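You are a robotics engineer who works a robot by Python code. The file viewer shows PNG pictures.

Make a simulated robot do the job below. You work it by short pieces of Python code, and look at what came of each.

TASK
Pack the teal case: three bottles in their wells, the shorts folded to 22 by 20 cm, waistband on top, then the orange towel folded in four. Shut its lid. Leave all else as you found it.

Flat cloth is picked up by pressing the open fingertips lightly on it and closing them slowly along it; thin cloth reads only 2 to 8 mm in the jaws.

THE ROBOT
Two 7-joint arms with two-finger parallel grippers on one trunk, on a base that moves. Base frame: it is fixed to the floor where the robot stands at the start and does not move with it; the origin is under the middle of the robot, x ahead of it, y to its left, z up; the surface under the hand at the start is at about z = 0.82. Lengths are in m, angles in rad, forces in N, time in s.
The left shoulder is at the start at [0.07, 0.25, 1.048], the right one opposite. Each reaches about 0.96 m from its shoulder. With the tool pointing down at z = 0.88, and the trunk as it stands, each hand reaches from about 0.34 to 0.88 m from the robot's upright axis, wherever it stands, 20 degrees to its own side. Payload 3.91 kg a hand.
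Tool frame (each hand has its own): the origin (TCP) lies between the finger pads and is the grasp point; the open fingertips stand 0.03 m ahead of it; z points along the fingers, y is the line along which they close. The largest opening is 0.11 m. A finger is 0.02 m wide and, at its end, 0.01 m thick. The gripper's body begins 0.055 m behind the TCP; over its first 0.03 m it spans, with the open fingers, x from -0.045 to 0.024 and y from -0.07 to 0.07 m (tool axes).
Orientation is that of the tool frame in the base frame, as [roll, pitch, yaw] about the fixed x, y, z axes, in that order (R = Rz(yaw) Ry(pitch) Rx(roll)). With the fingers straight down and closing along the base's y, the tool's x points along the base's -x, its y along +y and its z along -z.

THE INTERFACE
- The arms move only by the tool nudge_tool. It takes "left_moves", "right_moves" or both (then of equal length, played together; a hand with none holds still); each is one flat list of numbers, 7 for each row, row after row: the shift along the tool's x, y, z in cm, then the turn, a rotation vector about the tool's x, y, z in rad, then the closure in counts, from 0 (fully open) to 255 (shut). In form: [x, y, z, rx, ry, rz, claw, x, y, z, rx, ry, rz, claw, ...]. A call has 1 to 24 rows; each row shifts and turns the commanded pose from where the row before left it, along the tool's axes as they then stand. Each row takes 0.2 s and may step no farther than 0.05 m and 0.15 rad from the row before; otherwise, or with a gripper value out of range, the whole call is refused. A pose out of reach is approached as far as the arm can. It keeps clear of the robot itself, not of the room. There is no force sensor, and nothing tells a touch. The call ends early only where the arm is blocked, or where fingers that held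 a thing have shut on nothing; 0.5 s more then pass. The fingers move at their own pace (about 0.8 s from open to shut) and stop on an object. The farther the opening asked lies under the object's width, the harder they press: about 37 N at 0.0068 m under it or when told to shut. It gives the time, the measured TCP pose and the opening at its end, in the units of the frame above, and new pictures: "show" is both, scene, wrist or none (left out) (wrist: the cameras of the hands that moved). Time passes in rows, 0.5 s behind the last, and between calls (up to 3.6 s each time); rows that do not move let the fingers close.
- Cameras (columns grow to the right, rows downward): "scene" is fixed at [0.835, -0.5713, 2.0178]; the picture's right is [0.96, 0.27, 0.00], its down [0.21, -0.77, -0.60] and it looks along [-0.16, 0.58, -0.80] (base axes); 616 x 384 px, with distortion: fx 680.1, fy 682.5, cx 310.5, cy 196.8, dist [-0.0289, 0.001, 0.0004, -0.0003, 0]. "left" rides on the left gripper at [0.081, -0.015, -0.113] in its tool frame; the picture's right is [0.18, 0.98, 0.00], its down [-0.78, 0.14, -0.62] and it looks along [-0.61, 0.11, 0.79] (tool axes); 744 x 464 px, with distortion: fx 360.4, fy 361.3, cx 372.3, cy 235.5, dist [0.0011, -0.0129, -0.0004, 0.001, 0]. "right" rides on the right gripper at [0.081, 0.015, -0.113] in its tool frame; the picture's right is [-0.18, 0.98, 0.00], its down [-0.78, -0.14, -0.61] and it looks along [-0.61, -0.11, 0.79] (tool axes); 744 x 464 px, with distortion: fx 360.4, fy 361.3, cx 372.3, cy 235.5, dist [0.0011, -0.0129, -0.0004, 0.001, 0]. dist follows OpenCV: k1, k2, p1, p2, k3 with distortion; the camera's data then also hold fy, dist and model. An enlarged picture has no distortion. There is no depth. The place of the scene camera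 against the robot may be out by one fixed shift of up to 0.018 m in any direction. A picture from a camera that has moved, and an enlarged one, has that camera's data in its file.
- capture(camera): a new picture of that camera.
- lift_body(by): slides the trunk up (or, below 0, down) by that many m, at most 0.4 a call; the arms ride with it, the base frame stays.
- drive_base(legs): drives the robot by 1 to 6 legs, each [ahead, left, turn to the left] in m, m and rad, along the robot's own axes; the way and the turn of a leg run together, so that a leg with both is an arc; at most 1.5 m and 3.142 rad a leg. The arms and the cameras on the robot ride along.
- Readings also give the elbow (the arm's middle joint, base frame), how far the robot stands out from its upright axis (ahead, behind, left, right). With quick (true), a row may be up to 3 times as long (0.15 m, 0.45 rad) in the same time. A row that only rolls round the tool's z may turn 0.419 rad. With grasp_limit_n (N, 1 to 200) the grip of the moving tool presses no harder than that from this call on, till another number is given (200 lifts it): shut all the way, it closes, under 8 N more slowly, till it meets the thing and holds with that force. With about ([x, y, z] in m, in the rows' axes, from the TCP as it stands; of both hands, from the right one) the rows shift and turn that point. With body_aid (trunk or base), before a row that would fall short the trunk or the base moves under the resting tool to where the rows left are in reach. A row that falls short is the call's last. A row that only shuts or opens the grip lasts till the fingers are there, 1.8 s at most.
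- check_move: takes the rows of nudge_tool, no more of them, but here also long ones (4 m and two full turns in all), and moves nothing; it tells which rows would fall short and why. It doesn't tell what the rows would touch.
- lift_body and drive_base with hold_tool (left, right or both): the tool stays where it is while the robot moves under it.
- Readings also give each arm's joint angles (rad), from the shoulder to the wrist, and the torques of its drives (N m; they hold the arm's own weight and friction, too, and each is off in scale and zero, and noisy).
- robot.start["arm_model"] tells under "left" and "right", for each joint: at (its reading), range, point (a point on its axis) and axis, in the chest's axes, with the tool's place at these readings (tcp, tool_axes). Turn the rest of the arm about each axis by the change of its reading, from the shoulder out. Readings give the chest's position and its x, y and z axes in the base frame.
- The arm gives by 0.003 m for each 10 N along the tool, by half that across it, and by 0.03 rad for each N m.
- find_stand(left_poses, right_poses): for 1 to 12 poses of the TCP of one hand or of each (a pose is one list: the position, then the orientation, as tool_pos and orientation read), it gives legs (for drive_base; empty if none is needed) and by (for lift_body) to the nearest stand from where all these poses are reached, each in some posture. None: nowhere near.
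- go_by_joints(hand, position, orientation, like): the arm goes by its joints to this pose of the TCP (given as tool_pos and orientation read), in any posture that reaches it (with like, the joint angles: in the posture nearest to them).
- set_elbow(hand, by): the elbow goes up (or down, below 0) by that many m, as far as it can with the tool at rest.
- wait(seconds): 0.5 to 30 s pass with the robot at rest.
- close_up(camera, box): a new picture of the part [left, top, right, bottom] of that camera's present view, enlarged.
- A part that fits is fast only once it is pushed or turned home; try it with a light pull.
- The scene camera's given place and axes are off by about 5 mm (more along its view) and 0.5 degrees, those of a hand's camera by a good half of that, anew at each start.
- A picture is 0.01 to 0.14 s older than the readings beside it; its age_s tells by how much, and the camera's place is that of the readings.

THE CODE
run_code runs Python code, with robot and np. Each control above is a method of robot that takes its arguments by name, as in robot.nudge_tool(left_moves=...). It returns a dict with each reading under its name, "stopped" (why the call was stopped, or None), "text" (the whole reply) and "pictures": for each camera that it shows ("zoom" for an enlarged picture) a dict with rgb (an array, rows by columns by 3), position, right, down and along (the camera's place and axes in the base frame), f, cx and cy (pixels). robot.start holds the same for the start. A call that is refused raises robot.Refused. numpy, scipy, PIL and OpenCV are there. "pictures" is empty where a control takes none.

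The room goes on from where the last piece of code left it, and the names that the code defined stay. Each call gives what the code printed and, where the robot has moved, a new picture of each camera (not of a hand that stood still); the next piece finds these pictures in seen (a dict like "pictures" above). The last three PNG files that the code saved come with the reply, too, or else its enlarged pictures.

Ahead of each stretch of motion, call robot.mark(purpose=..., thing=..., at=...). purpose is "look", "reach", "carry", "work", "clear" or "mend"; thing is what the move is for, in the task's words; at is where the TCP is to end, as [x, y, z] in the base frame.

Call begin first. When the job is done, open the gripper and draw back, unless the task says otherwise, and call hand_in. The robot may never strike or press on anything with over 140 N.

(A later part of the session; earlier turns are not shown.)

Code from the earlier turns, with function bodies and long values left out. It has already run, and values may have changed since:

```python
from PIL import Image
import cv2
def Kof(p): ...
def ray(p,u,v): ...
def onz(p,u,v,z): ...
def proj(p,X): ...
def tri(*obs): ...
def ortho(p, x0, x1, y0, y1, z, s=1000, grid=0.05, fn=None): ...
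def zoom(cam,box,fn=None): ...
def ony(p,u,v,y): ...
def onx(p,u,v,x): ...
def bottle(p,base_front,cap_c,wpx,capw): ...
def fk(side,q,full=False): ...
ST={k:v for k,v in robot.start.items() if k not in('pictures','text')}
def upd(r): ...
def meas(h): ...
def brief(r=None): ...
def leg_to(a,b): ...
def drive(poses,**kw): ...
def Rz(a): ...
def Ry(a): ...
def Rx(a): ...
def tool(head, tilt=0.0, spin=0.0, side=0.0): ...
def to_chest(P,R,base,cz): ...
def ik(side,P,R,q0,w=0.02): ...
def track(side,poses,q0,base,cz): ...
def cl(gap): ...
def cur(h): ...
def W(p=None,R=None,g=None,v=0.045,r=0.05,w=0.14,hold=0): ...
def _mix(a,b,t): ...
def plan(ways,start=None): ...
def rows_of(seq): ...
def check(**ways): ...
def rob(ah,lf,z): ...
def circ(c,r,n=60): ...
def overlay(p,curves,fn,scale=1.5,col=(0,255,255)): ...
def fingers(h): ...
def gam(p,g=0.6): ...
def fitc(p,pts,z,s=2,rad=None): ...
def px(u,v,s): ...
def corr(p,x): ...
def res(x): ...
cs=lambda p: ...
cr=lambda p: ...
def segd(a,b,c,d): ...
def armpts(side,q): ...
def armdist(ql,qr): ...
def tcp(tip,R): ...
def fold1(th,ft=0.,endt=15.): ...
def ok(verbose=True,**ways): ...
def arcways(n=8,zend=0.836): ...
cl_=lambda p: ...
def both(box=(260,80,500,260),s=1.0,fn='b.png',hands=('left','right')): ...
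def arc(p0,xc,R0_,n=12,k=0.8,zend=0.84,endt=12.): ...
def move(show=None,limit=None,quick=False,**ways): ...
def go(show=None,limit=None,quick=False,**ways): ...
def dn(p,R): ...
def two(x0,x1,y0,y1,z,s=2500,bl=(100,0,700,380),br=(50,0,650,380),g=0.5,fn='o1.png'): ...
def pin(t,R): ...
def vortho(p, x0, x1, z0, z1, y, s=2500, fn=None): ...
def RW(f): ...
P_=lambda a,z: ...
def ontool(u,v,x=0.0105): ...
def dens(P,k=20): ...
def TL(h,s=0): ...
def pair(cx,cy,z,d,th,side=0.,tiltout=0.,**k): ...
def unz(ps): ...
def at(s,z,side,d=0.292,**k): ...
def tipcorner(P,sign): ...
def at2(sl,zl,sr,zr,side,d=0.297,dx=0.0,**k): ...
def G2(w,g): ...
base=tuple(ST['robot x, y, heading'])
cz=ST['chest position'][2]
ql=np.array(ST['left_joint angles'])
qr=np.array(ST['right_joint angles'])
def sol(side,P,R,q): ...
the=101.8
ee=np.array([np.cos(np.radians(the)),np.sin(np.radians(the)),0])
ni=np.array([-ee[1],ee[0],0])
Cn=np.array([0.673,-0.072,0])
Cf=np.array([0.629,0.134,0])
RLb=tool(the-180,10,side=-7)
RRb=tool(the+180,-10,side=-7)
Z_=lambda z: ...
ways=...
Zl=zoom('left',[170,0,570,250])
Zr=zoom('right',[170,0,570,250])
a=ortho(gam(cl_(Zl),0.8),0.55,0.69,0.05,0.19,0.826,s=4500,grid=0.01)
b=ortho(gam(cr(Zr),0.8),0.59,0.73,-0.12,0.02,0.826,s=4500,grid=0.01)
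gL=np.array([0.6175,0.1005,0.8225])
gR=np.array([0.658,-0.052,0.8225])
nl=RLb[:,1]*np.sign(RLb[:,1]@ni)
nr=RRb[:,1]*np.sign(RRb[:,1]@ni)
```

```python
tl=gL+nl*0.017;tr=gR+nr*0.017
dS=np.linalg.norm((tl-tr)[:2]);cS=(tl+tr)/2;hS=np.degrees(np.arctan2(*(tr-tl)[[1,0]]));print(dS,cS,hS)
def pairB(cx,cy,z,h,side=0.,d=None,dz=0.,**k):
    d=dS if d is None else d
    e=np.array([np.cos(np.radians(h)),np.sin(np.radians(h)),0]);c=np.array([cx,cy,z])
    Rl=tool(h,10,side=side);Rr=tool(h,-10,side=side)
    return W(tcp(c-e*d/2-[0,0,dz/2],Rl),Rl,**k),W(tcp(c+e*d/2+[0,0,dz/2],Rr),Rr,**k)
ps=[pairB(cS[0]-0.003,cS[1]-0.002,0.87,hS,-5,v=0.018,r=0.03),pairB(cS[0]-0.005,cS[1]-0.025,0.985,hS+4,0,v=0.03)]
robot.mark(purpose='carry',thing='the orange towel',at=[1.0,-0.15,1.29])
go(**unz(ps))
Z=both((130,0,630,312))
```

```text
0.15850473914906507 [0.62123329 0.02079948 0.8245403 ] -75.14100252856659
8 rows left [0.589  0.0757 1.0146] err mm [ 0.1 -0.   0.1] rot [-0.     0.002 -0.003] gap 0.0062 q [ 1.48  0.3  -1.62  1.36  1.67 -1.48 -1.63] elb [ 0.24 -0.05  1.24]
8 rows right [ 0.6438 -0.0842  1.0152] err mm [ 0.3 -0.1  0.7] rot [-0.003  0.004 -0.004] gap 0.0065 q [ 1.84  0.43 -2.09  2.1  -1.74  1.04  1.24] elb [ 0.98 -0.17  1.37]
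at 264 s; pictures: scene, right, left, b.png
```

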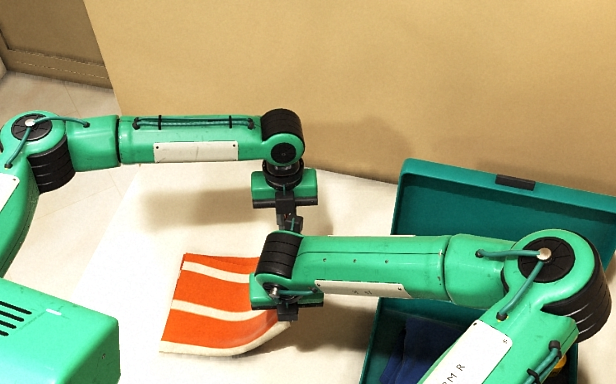

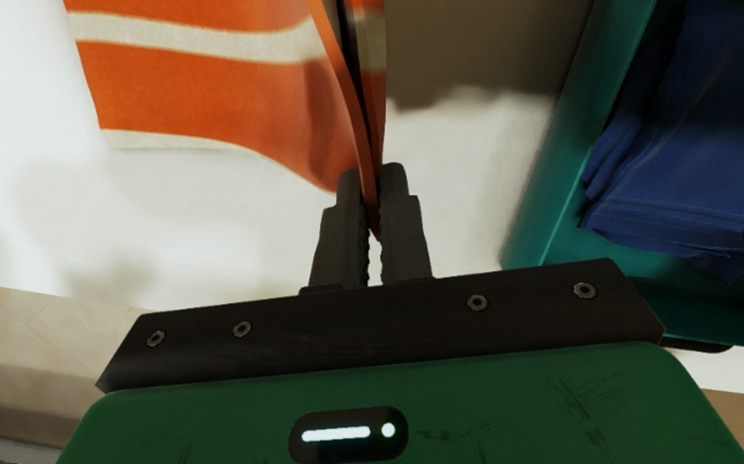

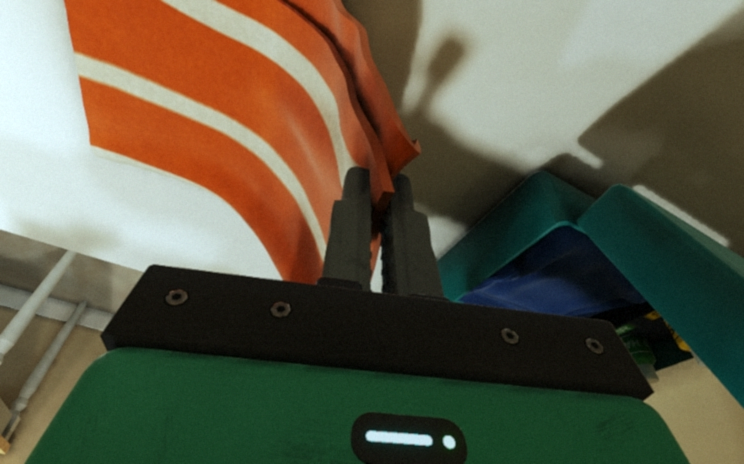

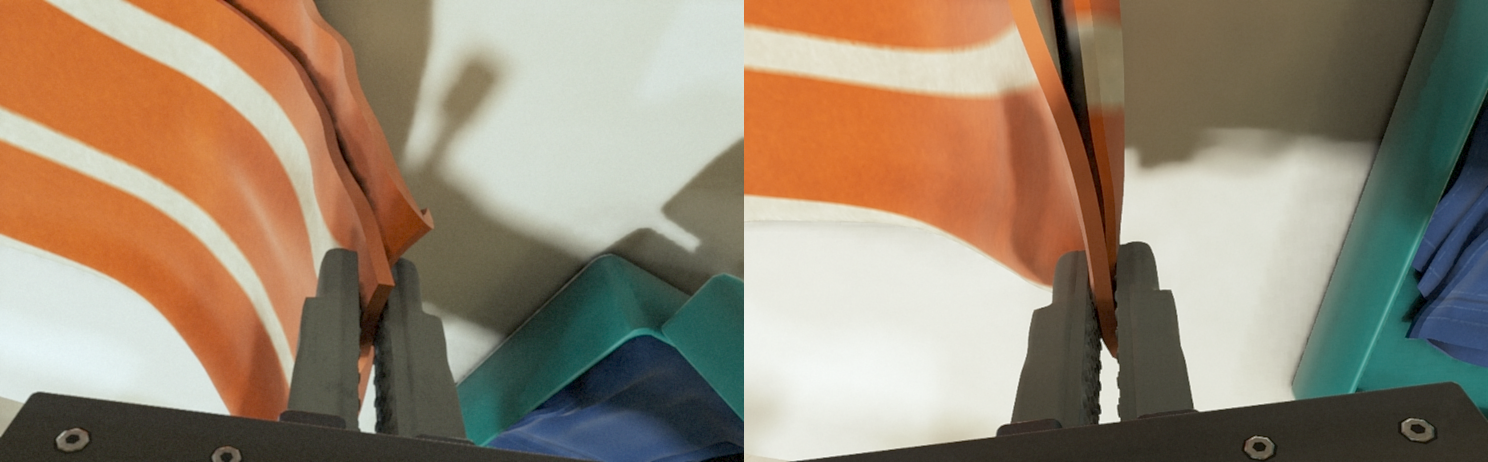

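```python
ps=[pairB(0.605,-0.04,1.17,-62,8,v=0.035,r=0.05),pairB(0.68,-0.11,1.258,-33,14,v=0.03,r=0.06),pairB(0.9205,-0.15,1.245,0,15,v=0.03)]
more=[pairB(0.9205,-0.15,1.17,0,15),pairB(0.9205,0.035,0.985,0,15),pairB(0.9205,-0.125,0.865,0,15)]
base=tuple(ST['robot x, y, heading']);cz=ST['chest position'][2]
for i,h in enumerate(('left','right')):
    print(h);track(h,[(w[i]['p'],w[i]['R']) for w in ps+more],ST[h+'_joint angles'],base,cz)
ok(**unz(ps+more))
```

```text
left
   [0.56 0.03 1.2 ] q [ 1.77  0.47 -1.58  1.63  1.9  -1.47 -1.35] err 0.000 margin 0.54 elbow [ 0.17 -0.07  1.35]
   [ 0.61 -0.07  1.29] q [ 1.97  0.43 -1.51  1.9   1.86 -1.39 -0.49] err 0.000 margin 0.61 elbow [ 0.19 -0.09  1.43]
   [ 0.84 -0.16  1.27] q [ 2.08 -0.23 -1.56  1.49  1.77 -1.41  0.32] err 0.000 margin 0.17 elbow [ 0.44 -0.13  1.47]
   [ 0.84 -0.16  1.2 ] q [ 1.94 -0.24 -1.61  1.56  1.62 -1.38  0.4 ] err 0.000 margin 0.16 elbow [ 0.45 -0.11  1.42]
   [0.84 0.03 1.01] q [ 1.42 -0.2  -1.6   1.13  1.18 -1.31 -0.04] err 0.000 margin 0.20 elbow [ 0.44 -0.08  1.22]
   [ 0.84 -0.13  0.89] q [ 1.09 -0.22 -1.65  1.4   0.81 -1.42  0.26] err 0.000 margin 0.18 elbow [ 0.44 -0.12  1.1 ]
right
   [ 0.64 -0.12  1.2 ] q [ 2.06  0.48 -1.76  2.16 -1.41  1.41  1.03] err 0.000 margin 0.35 elbow [ 0.99 -0.21  1.45]
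   [ 0.75 -0.16  1.29] q [ 2.19  0.86 -1.61  2.3  -1.27  1.53  0.35] err 0.000 margin 0.21 elbow [ 1.1  -0.32  1.44]
   [ 1.   -0.16  1.27] q [ 1.84  1.48 -1.34  2.06 -1.28  1.68 -1.03] err 0.000 margin 0.33 elbow [ 1.19 -0.51  1.3 ]
   [ 1.   -0.16  1.2 ] q [ 1.46  1.54 -1.16  2.14 -1.38  1.51 -1.06] err 0.000 margin 0.38 elbow [ 1.19 -0.53  1.28]
   [1.   0.03 1.01] q [ 1.27  1.11 -1.39  1.63 -1.64  1.18 -1.18] err 0.000 margin 0.82 elbow [ 1.16 -0.37  1.23]
   [ 1.   -0.13  0.89] q [ 0.73  1.38 -1.21  1.96 -1.87  0.89 -1.08] err 0.000 margin 0.55 elbow [ 1.18 -0.49  1.21]
31 rows; every row is in reach
at 264 s; pictures: scene
```

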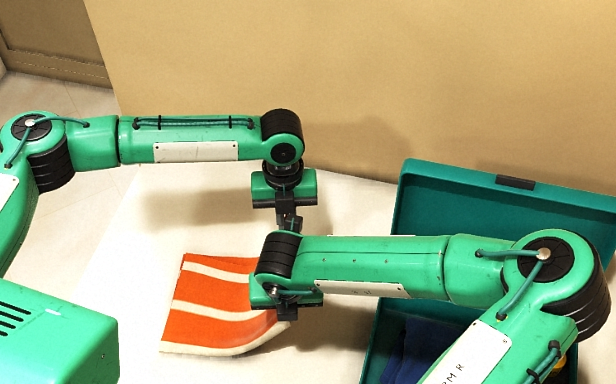

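```python
robot.mark(purpose='carry',thing='the orange towel',at=list(map(float,ps[-1][1]['p'])))
go(**unz(ps))
```

```text
20 rows left [ 0.8375 -0.1576  1.2733] err mm [ 1.3  0.2 -0.2] rot [ 0.002 -0.     0.001] gap 0.0062 q [ 2.04 -0.23 -1.51  1.5   1.72 -1.47  0.34] elb [ 0.44 -0.12  1.45]
20 rows right [ 1.0055 -0.1579  1.2742] err mm [ 0.7 -0.1  0.7] rot [-0.002 -0.004 -0.005] gap 0.0064 q [ 2.21  1.49 -1.71  2.08 -1.26  1.66 -1.02] elb [ 1.19 -0.51  1.31]
at 269 s; pictures: scene, right, left
```

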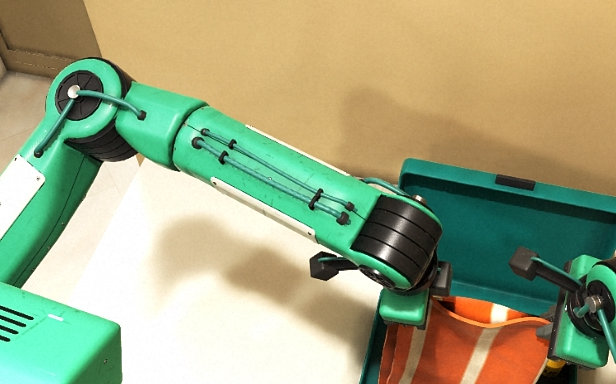

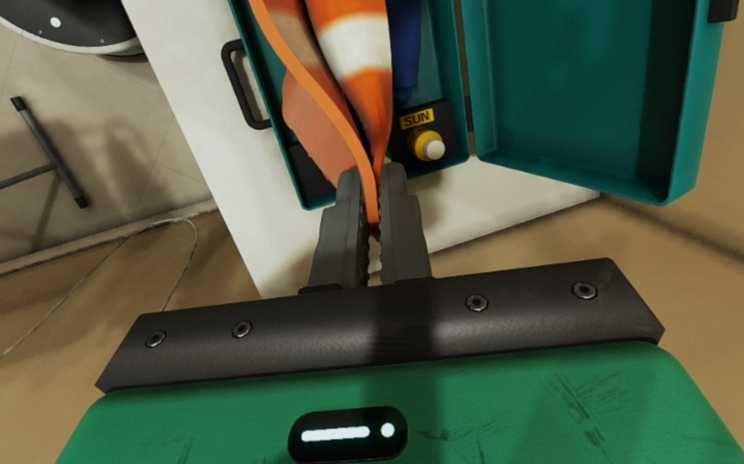

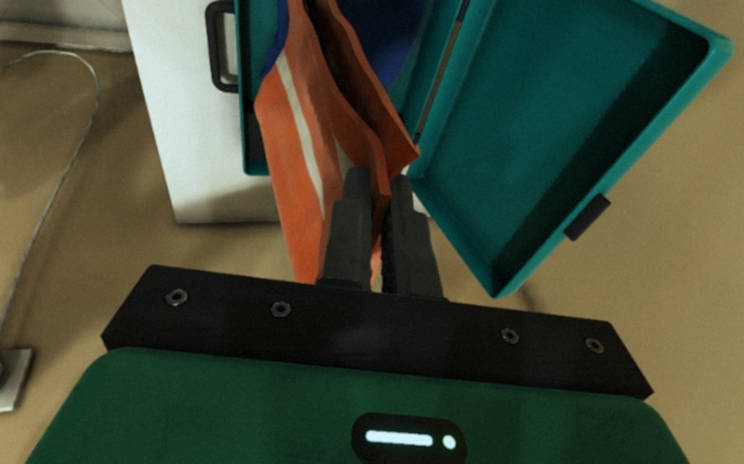

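```python
Pl=zoom('left',[180,0,440,162]);Pr=zoom('right',[200,0,460,162])
Image.fromarray(np.hstack([gam(Pl,0.7)['rgb'],gam(Pr,0.7)['rgb']])).save('b.png')
p=zoom('scene',[360,270,580,384]);Image.fromarray(p['rgb']).save('s.png')
```

```text
at 272 s; pictures: b.png, s.png
```

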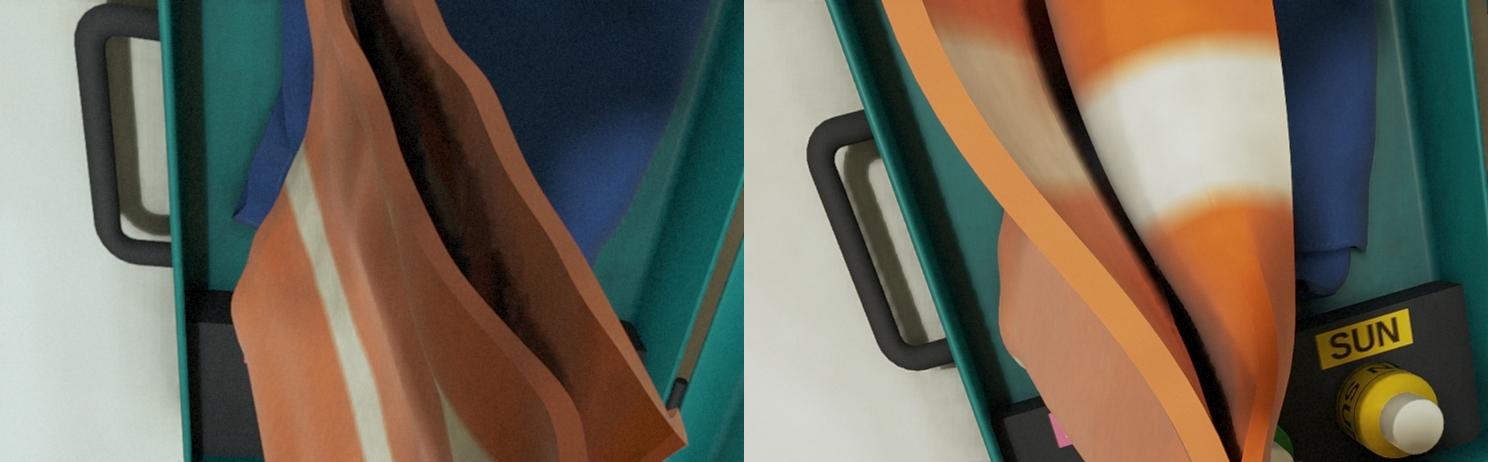

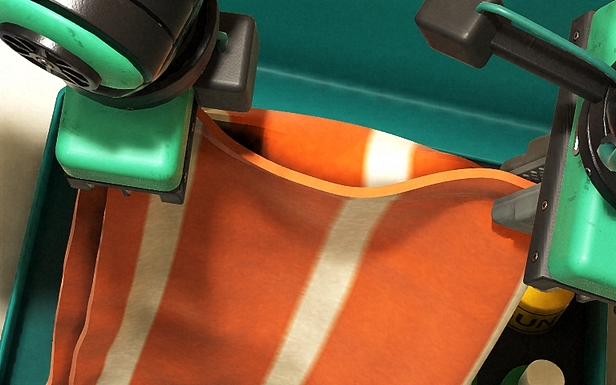

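```python
print(tri((cl_(Pl),233,305),(cr(Pr),256,318)))
print(tri((cl_(Pl),246,362),(cr(Pr),281,368)))
for uv in [(313,10),(312,100),(285,180),(250,245),(233,305),(246,362)]:
    print('L',uv,np.round(onz(cl_(Pl),*uv,0.925),3))
for uv in [(260,215),(256,318),(281,368)]:
    print('R',uv,np.round(onz(cr(Pr),*uv,0.925),3))
ps_=cs(p)
for uv in [(78,190),(62,290),(50,380),(108,190),(88,320),(75,380),(533,270),(465,380)]:
    print('S',uv,np.round(ony(ps_,*uv,-0.15),3))
```

```text
(array([ 0.99612083, -0.18752081,  0.92232244]), [0.005143026215569049, 0.005143026215569082])
(array([ 1.01676773, -0.18307791,  0.93525359]), [0.004388750591348231, 0.004388750591348213])
L (313, 10) [ 0.873 -0.164  0.925]
L (312, 100) [ 0.904 -0.162  0.925]
L (285, 180) [ 0.937 -0.172  0.925]
L (250, 245) [ 0.966 -0.186  0.925]
L (233, 305) [ 0.995 -0.193  0.925]
L (246, 362) [ 1.024 -0.187  0.925]
R (260, 215) [ 0.957 -0.168  0.925]
R (256, 318) [ 0.995 -0.182  0.925]
R (281, 368) [ 1.018 -0.179  0.925]
S (78, 190) [ 0.808 -0.15   1.158]
S (62, 290) [ 0.809 -0.15   1.038]
S (50, 380) [ 0.811 -0.15   0.907]
S (108, 190) [ 0.822 -0.15   1.166]
S (88, 320) [ 0.826 -0.15   1.007]
S (75, 380) [ 0.826 -0.15   0.916]
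S (533, 270) [ 1.02  -0.15   1.184]
S (465, 380) [ 1.022 -0.15   1.048]
at 272 s; pictures: none, as the robot has not moved
```

```python
d2=dS+0.004
ps=[pairB(0.921,-0.138,1.185,0,15,d2,v=0.02,r=0.02),pairB(0.921,-0.05,1.085,0,14,d2,v=0.022),pairB(0.921,0.036,0.99,0,12,d2,v=0.022)]
robot.mark(purpose='work',thing='the orange towel',at=list(map(float,ps[-1][1]['p'])))
go(**unz(ps))
Zl,Zr=two(0.77,1.09,-0.22,0.08,0.84,s=2200,bl=(20,0,480,287),br=(0,0,460,287),g=0.7)
```

```text
16 rows left [0.8359 0.0301 1.0186] err mm [ 1.2  0.3 -0.3] rot [0.003 0.002 0.   ] gap 0.0062 q [ 1.61 -0.22 -1.85  1.13  1.52 -1.14 -0.03] elb [ 0.44 -0.08  1.29]
16 rows right [1.0085 0.0297 1.0189] err mm [ 1.2 -0.1  0. ] rot [-0.004  0.001  0.   ] gap 0.0064 q [ 1.76  1.08 -2.01  1.62 -1.4   1.03 -1.2 ] elb [ 1.15 -0.35  1.31]
at 276 s; pictures: scene, right, left, o1.png
```

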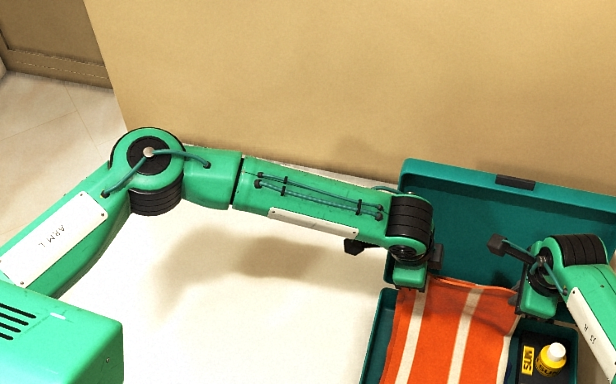

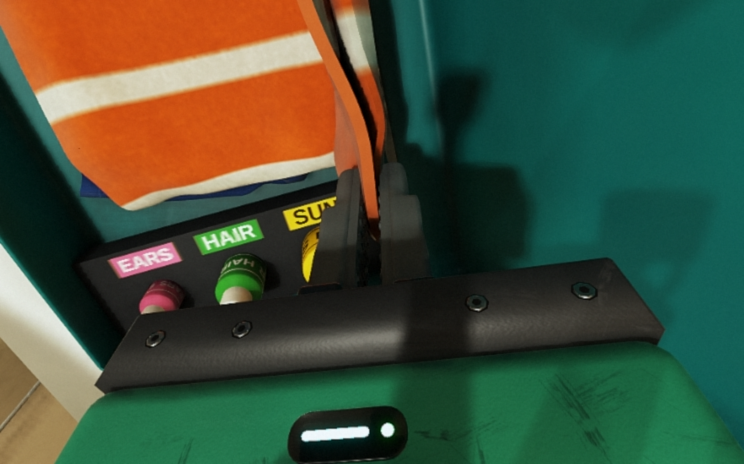

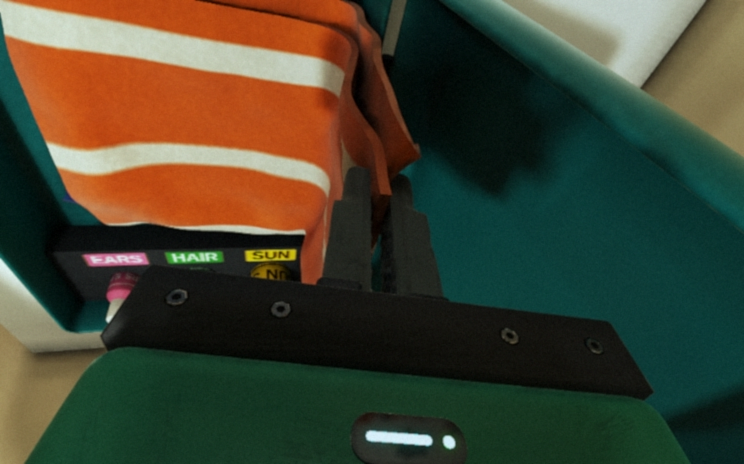

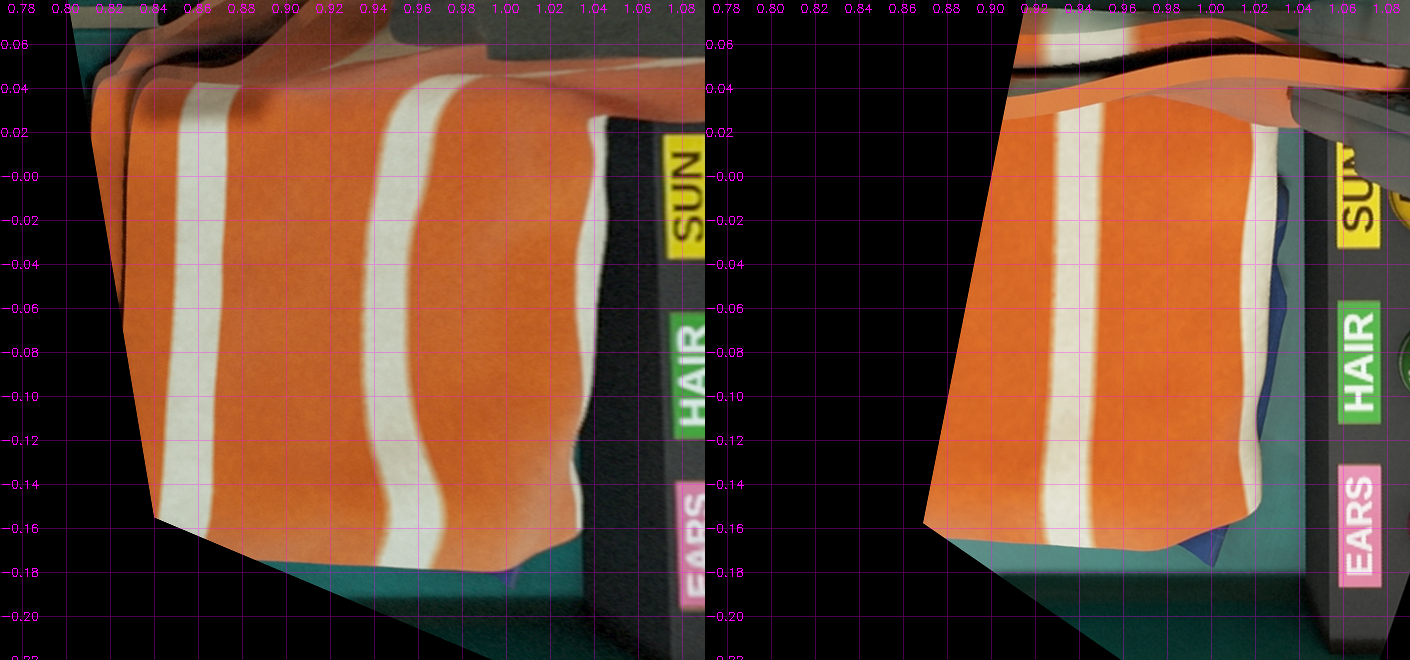

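```python
A_=zoom('left',[0,90,220,260]);B_=zoom('right',[0,60,220,230])
Image.fromarray(np.hstack([gam(A_,0.7)['rgb'],gam(B_,0.7)['rgb']])).save('b.png')
p=zoom('scene',[360,270,580,384]);Image.fromarray(p['rgb']).save('s.png')
```

```text
at 277 s; pictures: b.png, s.png
```

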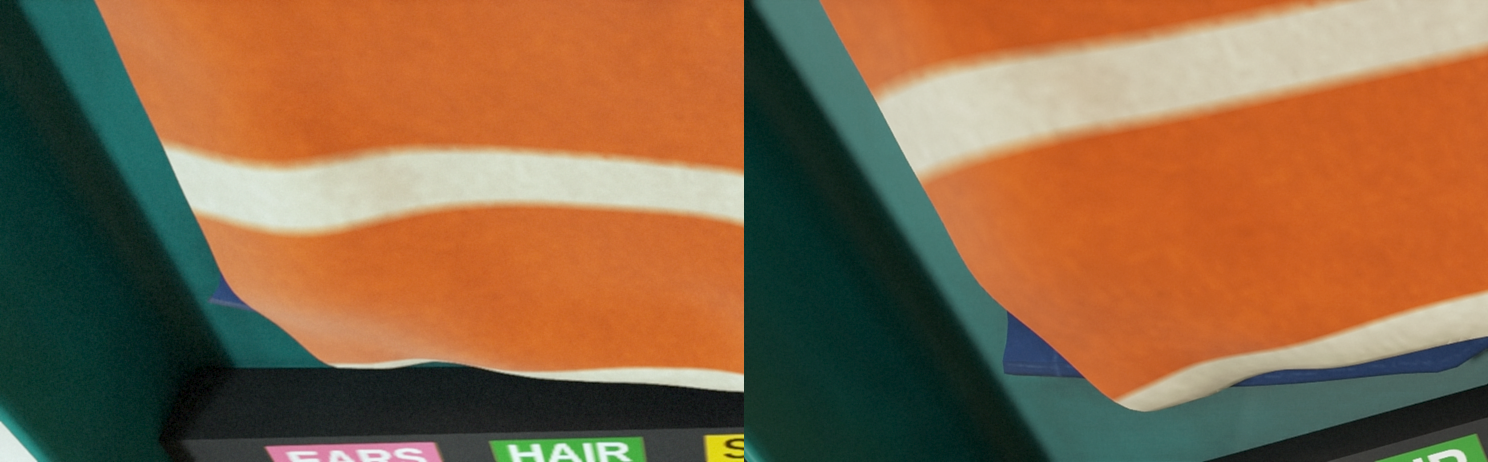

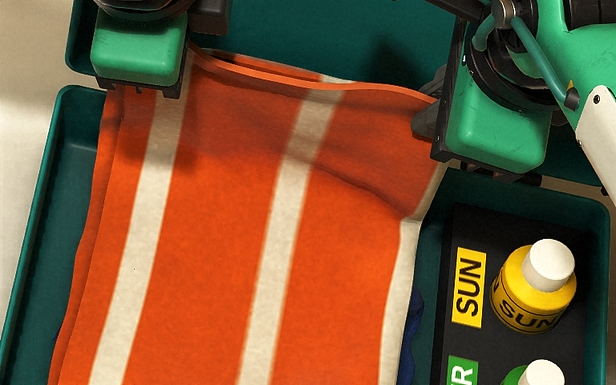

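```python
ps=[pairB(0.921,-0.005,0.99,0,14,d2,v=0.022,r=0.03),pairB(0.921,-0.062,0.962,0,15,d2,v=0.022,r=0.03),pairB(0.921,-0.105,0.915,0,16,d2,v=0.018,r=0.02),pairB(0.921,-0.126,0.88,0,18,d2,v=0.012)]
robot.mark(purpose='work',thing='the orange towel',at=list(map(float,ps[-1][1]['p'])))
go(**unz(ps))
Z=both((100,0,700,374))
p=zoom('scene',[350,270,570,384]);ortho(cs(p),0.77,1.09,-0.14,0.08,0.86,s=2500,grid=0.02,fn='o.png');
```

```text
13 rows left [ 0.8361 -0.1354  0.9081] err mm [ 1.3 -0.1  0. ] rot [-0.002  0.002  0.003] gap 0.0062 q [ 1.44 -0.3  -1.96  1.46  1.09 -1.18  0.53] elb [ 0.47 -0.09  1.22]
13 rows right [ 1.0071 -0.1353  0.9084] err mm [-0.1 -0.   0.3] rot [-0.005  0.002 -0.001] gap 0.0064 q [ 1.59  1.43 -2.14  2.03 -1.86  0.73 -0.98] elb [ 1.19 -0.48  1.27]
at 281 s; pictures: scene, right, left, b.png, o.png
```

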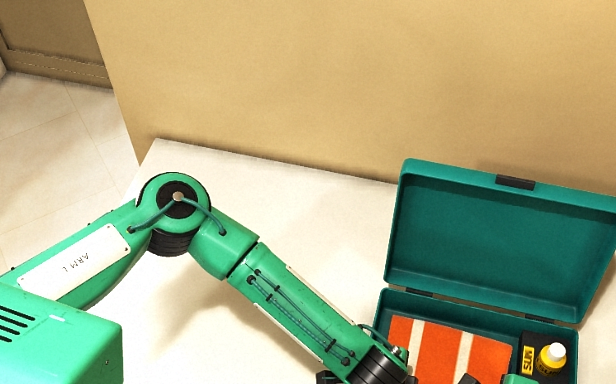

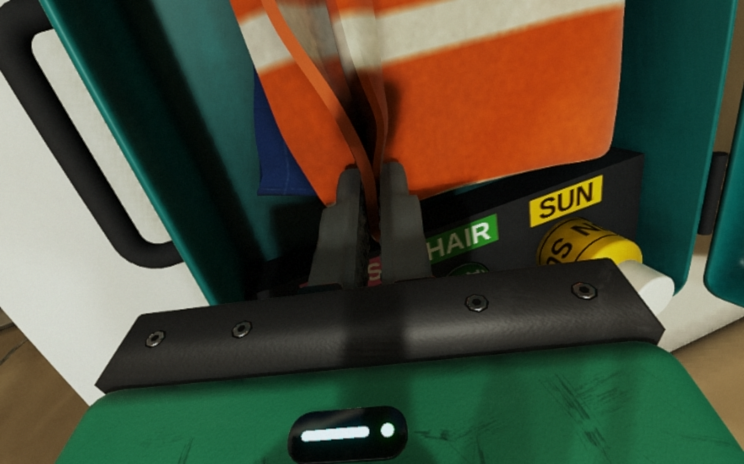

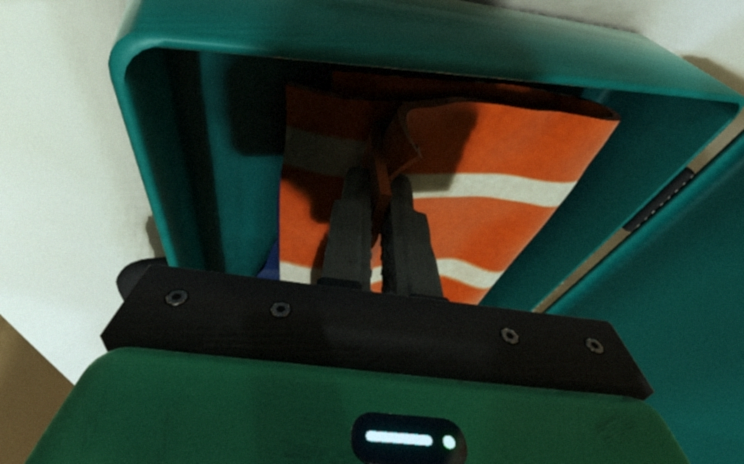

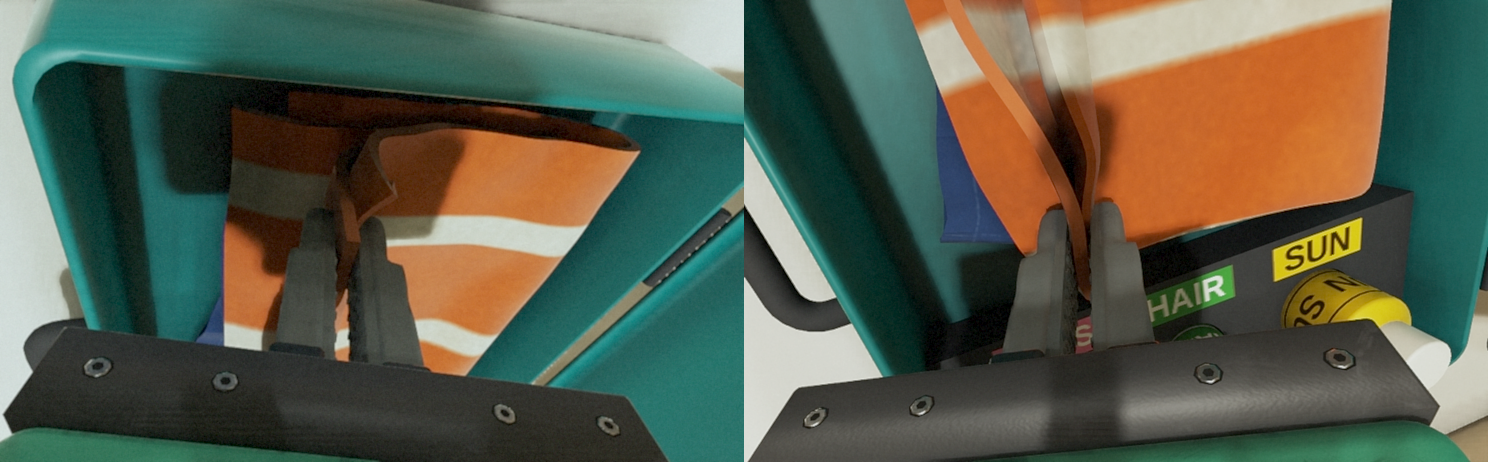

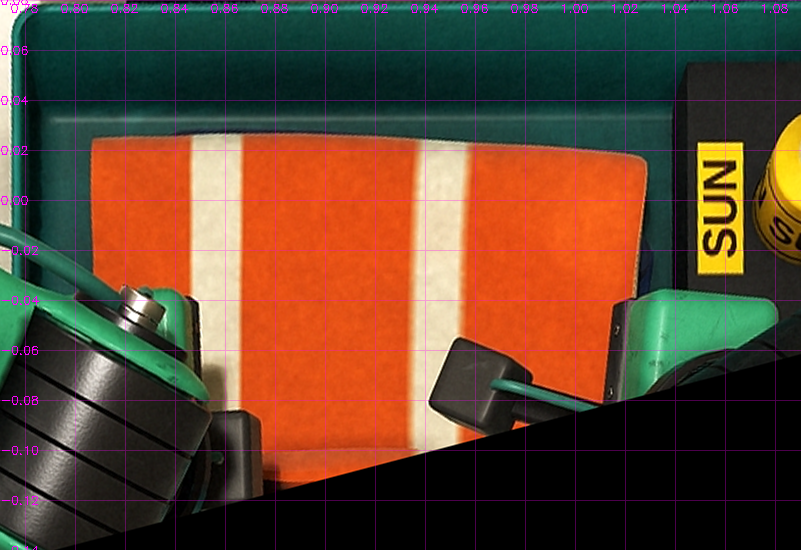

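```python
A_=zoom('left',[240,40,480,190]);B_=zoom('right',[200,0,440,230])
Image.fromarray(np.hstack([gam(A_,0.4)['rgb'][:462],gam(B_,0.7)['rgb'][:462]])).save('b.png')
Zl,Zr=two(0.77,1.07,-0.22,0.06,0.84,s=2400,bl=(200,20,660,307),br=(180,0,640,287),g=0.5)
```

```text
at 281 s; pictures: b.png, o1.png
```

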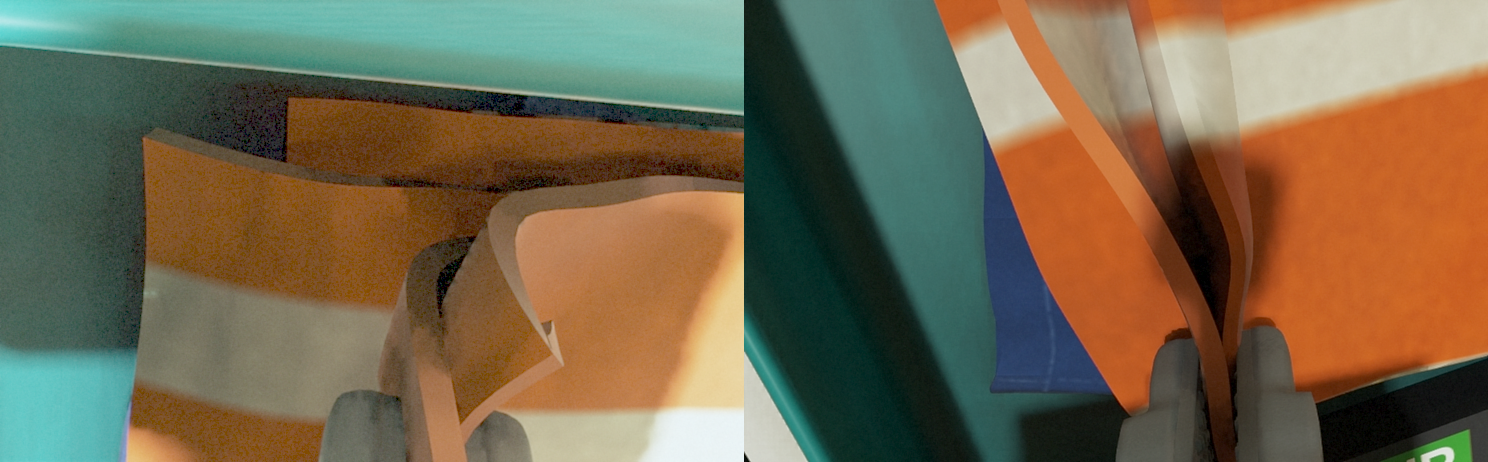

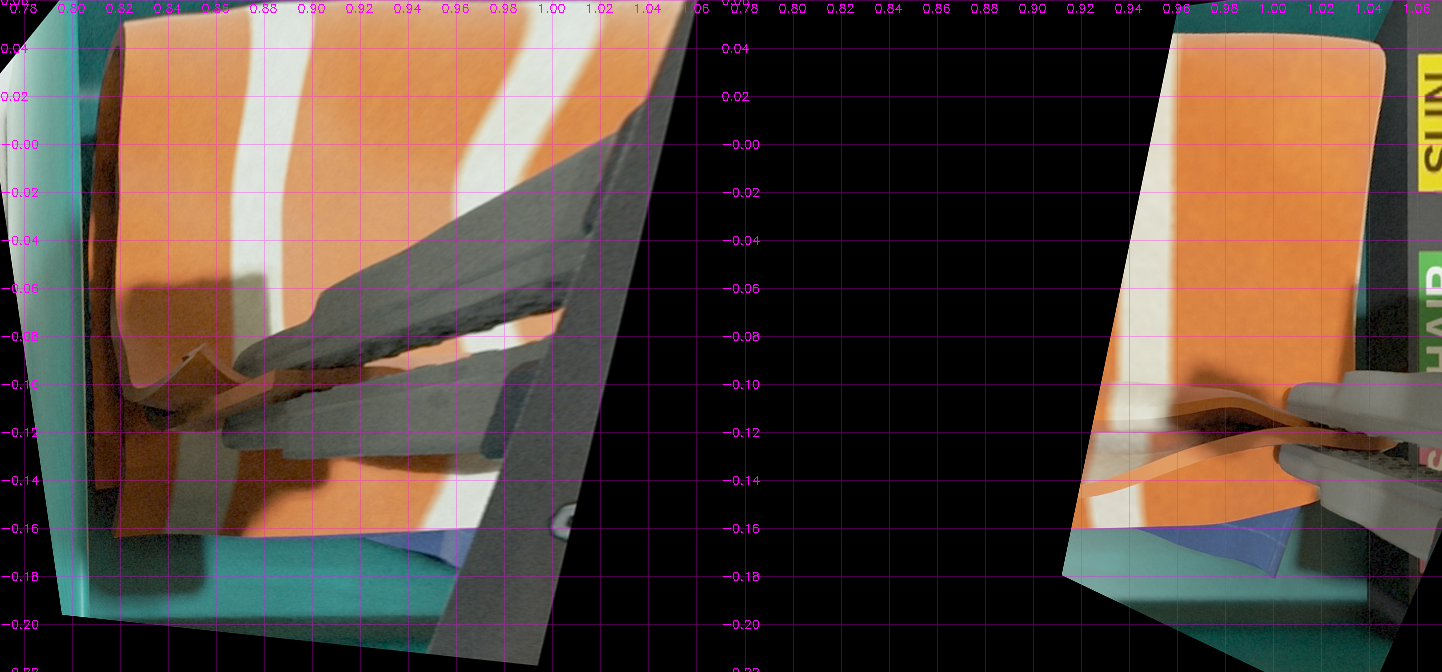

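```python
ps=[pairB(0.921,-0.127,0.868,0,16,d2,v=0.006,r=0.003),G2(pairB(0.921,-0.138,0.869,0,12,d2,v=0.004,r=0.004),0.024),G2(pairB(0.921,-0.154,0.872,0,7,d2,v=0.008,r=0.008),0.026),G2(pairB(0.921,-0.15,0.92,0,4,d2,v=0.02,r=0.03),0.032)]
ps.append((W([0.85,-0.12,1.03],tool(0,8),g=0.04,v=0.03),W([1.03,-0.10,1.03],tool(0,-8),g=0.05)))
robot.mark(purpose='clear',thing='the orange towel',at=[1.03,-0.10,1.03])
go(**unz(ps))
Zl,Zr=two(0.77,1.09,-0.22,0.06,0.86,s=2300,bl=(180,0,680,312),br=(130,0,630,312),g=0.6)
```

```text
12 rows left [ 0.8515 -0.1201  1.0297] err mm [ 1.5 -0.1 -0.3] rot [ 0.001 -0.001  0.   ] gap 0.0392 q [ 1.53 -0.25 -1.69  1.36  1.53 -1.32  0.18] elb [ 0.46 -0.08  1.26]
12 rows right [ 1.0305 -0.1002  1.0313] err mm [ 0.5 -0.2  1.3] rot [-0.006  0.003 -0.001] gap 0.0506 q [ 1.77  1.33 -1.95  1.88 -1.45  1.32 -1.18] elb [ 1.18 -0.44  1.3 ]
at 284 s; pictures: scene, right, left, o1.png
```

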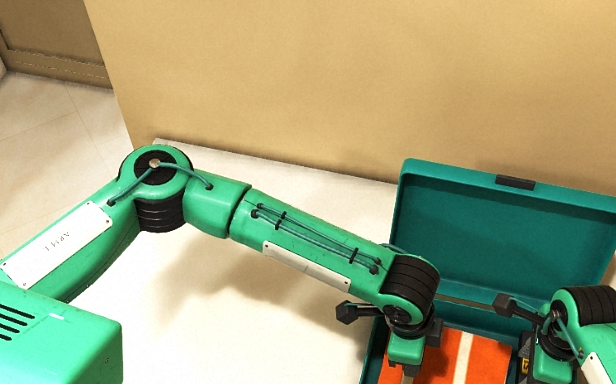

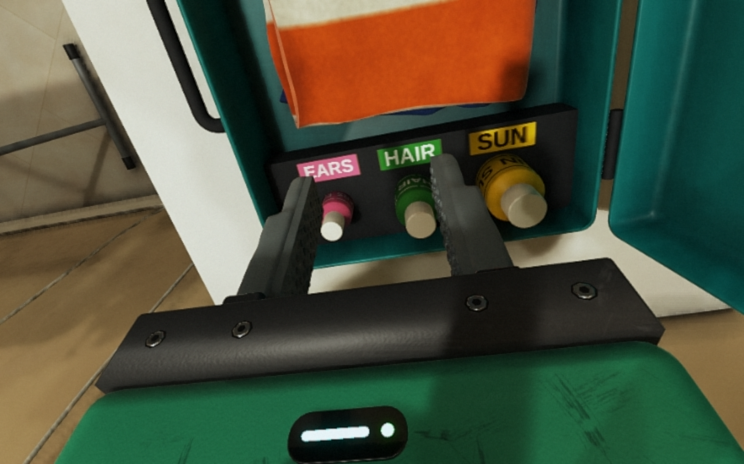

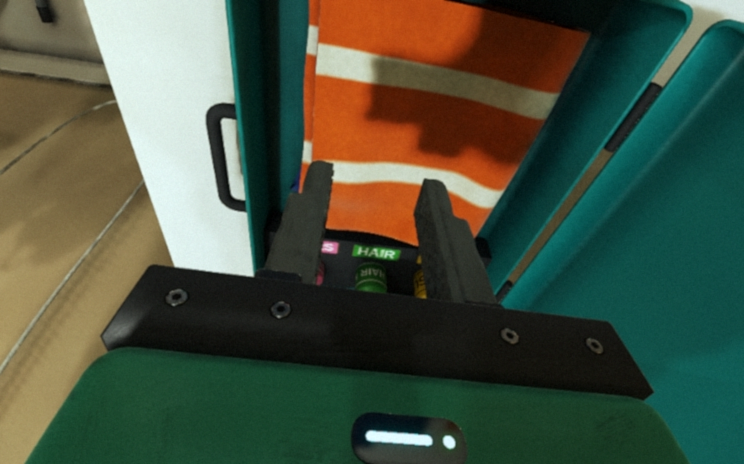

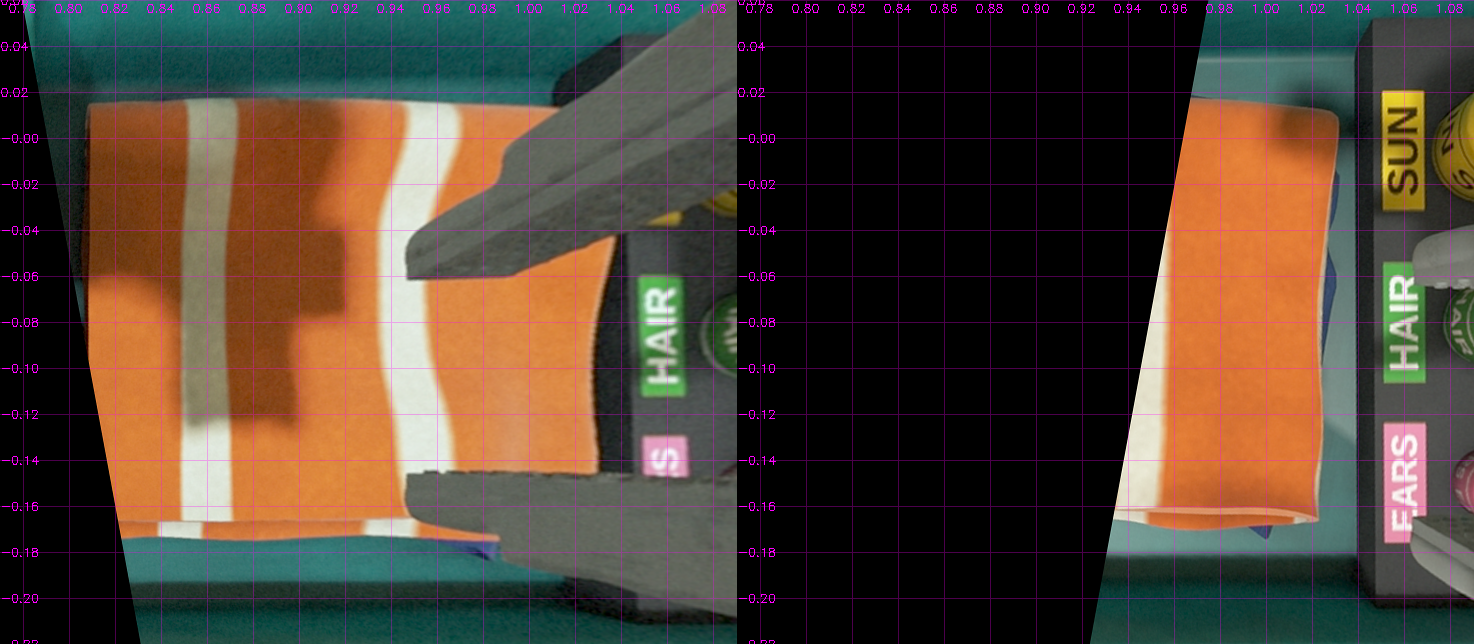

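```python
Hs=zoom('scene',[375,145,600,286]);Hl=zoom('left',[540,0,744,200]);Hr=zoom('right',[540,60,744,260])
Image.fromarray(cv2.resize(gam(Hs,0.7)['rgb'],None,fx=2,fy=2,interpolation=cv2.INTER_CUBIC)).save('s.png')
Image.fromarray(np.hstack([gam(Hl,0.5)['rgb'],gam(Hr,0.5)['rgb']])).save('b.png')
Hs2=zoom('scene',[370,265,490,340]);Image.fromarray(gam(Hs2,0.7)['rgb']).save('z.png')
print(Hl['rgb'].shape,Hr['rgb'].shape)
```

```text
(462, 744, 3) (462, 744, 3)
at 284 s; pictures: s.png, b.png, z.png
```

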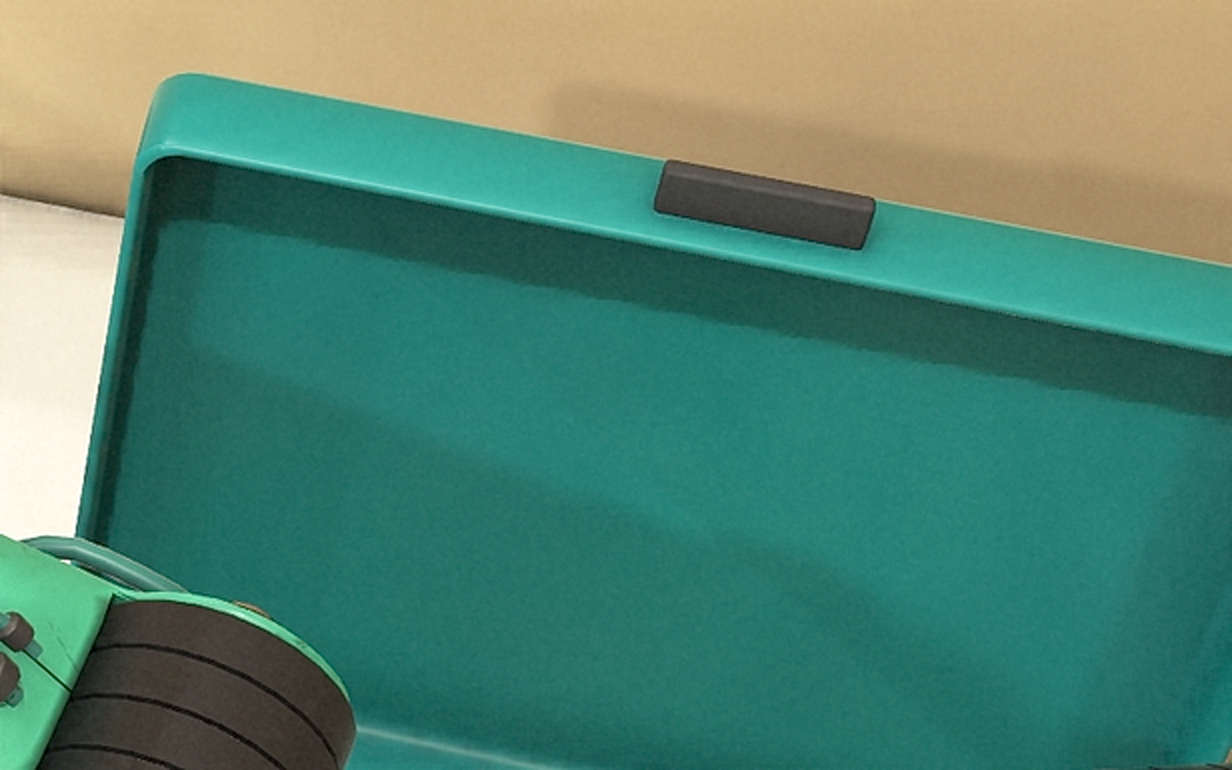

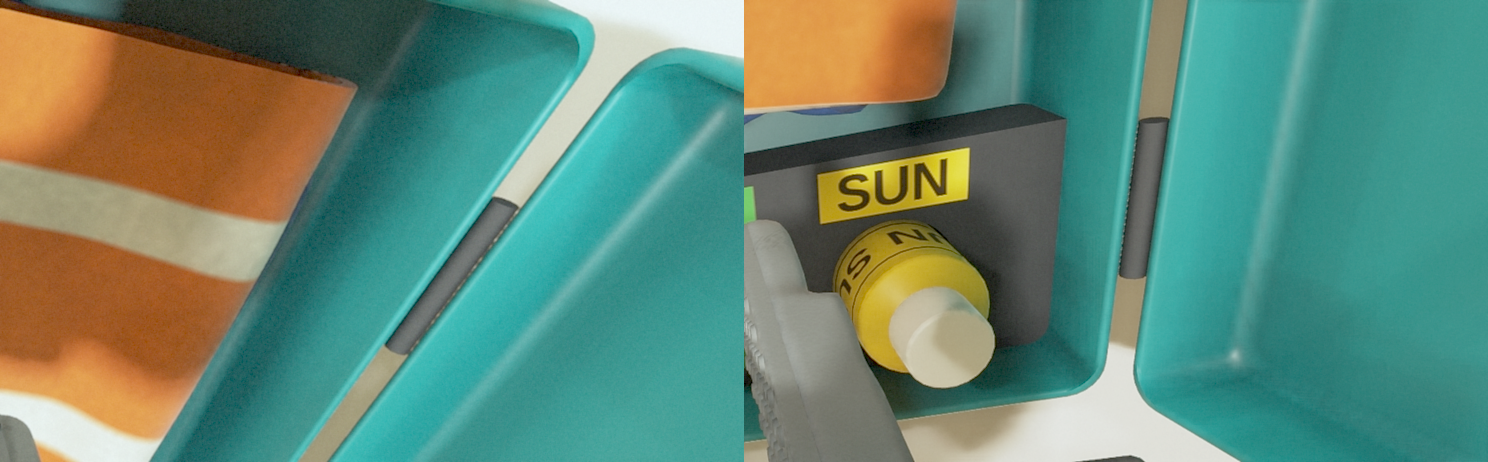

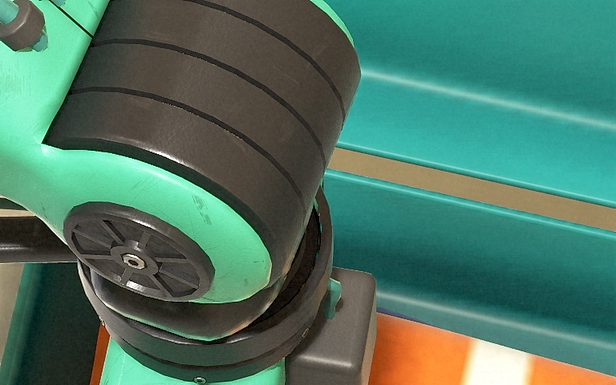

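```python
for z in (0.888,0.893,0.898):
    print(z,np.round(onz(cl_(Hl),508,203,z),4),np.round(onz(cl_(Hl),397,350,z),4),np.round(onz(cr(Hr),411,122,z),4),np.round(onz(cr(Hr),388,273,z),4))
# rebuild the earlier left view from its pose
Lc=cl_(robot.capture(camera='left')['pictures']['left']);Pn,Rn=meas('left')
P0=np.array([0.8375,-0.1576,1.2733]);R0_=tool(0,10,side=15);Lo=dict(Lc)
Lo['position']=P0+R0_@Rn.T@(np.array(Lc['position'])-Pn)
for k in('right','down','along'): Lo[k]=R0_@Rn.T@np.array(Lc[k])
S_=cs(Hs)
print('tab front-top-left',tri((S_,666/2,165/2),(Lo,600,194)))
print('tab front-top-right',tri((S_,873/2,203/2),(Lo,564,233)))
print('rim corner',tri((S_,150/2,152/2),(Lo,714,38)))
for nm,uv in dict(rimL=(142,160),rim=(400,190),rim2=(760,262),tabbaseL=(655,211),tabbaseR=(862,249),tabtopL=(665,167),tabtopR=(873,206),tabbackL=(669,160),back=(400,112),back2=(950,215)).items():
    o,r_=ray(S_,uv[0]/2,uv[1]/2)
    # point on the ray at a given distance from the hinge axis
    out=[]
    for rad in (0.272,0.29):
        a=r_[1:];b=o[1:]-np.array([0.066,0.893]);A2=a@a;B2=2*a@b;C2=b@b-rad**2;D_=B2*B2-4*A2*C2
        t_=(-B2-np.sqrt(D_))/(2*A2);X_=o+r_*t_;out.append((np.round(X_,3).tolist(),round(np.degrees(np.arctan2(X_[2]-0.893,-(X_[1]-0.066))),1)))
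    print(nm,out)
```

```text
0.888 [0.8233 0.0611 0.888 ] [0.8743 0.0611 0.888 ] [1.0444 0.0657 0.888 ] [1.094  0.0655 0.888 ]
0.893 [0.8219 0.057  0.893 ] [0.8719 0.057  0.893 ] [1.043  0.0628 0.893 ] [1.0916 0.0626 0.893 ]
0.898 [0.8205 0.0529 0.898 ] [0.8694 0.0529 0.898 ] [1.0415 0.06   0.898 ] [1.0892 0.0598 0.898 ]
tab front-top-left (array([0.93185104, 0.15369092, 1.14746184]), [0.007504501798026456, 0.007504501798026753])
tab front-top-right (array([0.99089643, 0.14866761, 1.15172822]), [0.008760835293435415, 0.008760835293435455])
rim corner (array([0.77917911, 0.13663924, 1.13623397]), [0.001489215972738409, 0.0014892159727385292])
rimL [([0.777, 0.114, 1.161], np.float64(100.1)), ([0.778, 0.097, 1.181], np.float64(96.1))]
rim [([0.852, 0.123, 1.159], np.float64(102.1)), ([0.851, 0.105, 1.18], np.float64(97.8))]
rim2 [([0.956, 0.122, 1.159], np.float64(101.9)), ([0.953, 0.105, 1.18], np.float64(97.7))]
tabbaseL [([0.925, 0.136, 1.156], np.float64(105.0)), ([0.923, 0.117, 1.178], np.float64(100.2))]
tabbaseR [([0.985, 0.137, 1.155], np.float64(105.2)), ([0.98, 0.118, 1.178], np.float64(100.4))]
tabtopL [([0.927, 0.16, 1.148], np.float64(110.2)), ([0.924, 0.138, 1.174], np.float64(104.4))]
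tabtopR [([0.988, 0.161, 1.148], np.float64(110.3)), ([0.983, 0.138, 1.174], np.float64(104.5))]
tabbackL [([0.928, 0.164, 1.147], np.float64(111.2)), ([0.925, 0.142, 1.173], np.float64(105.1))]
back [([0.848, 0.162, 1.147], np.float64(110.7)), ([0.848, 0.14, 1.173], np.float64(104.8))]
back2 [([1.01, 0.164, 1.147], np.float64(111.1)), ([1.005, 0.141, 1.173], np.float64(105.0))]
at 284 s; pictures: none, as the robot has not moved
```

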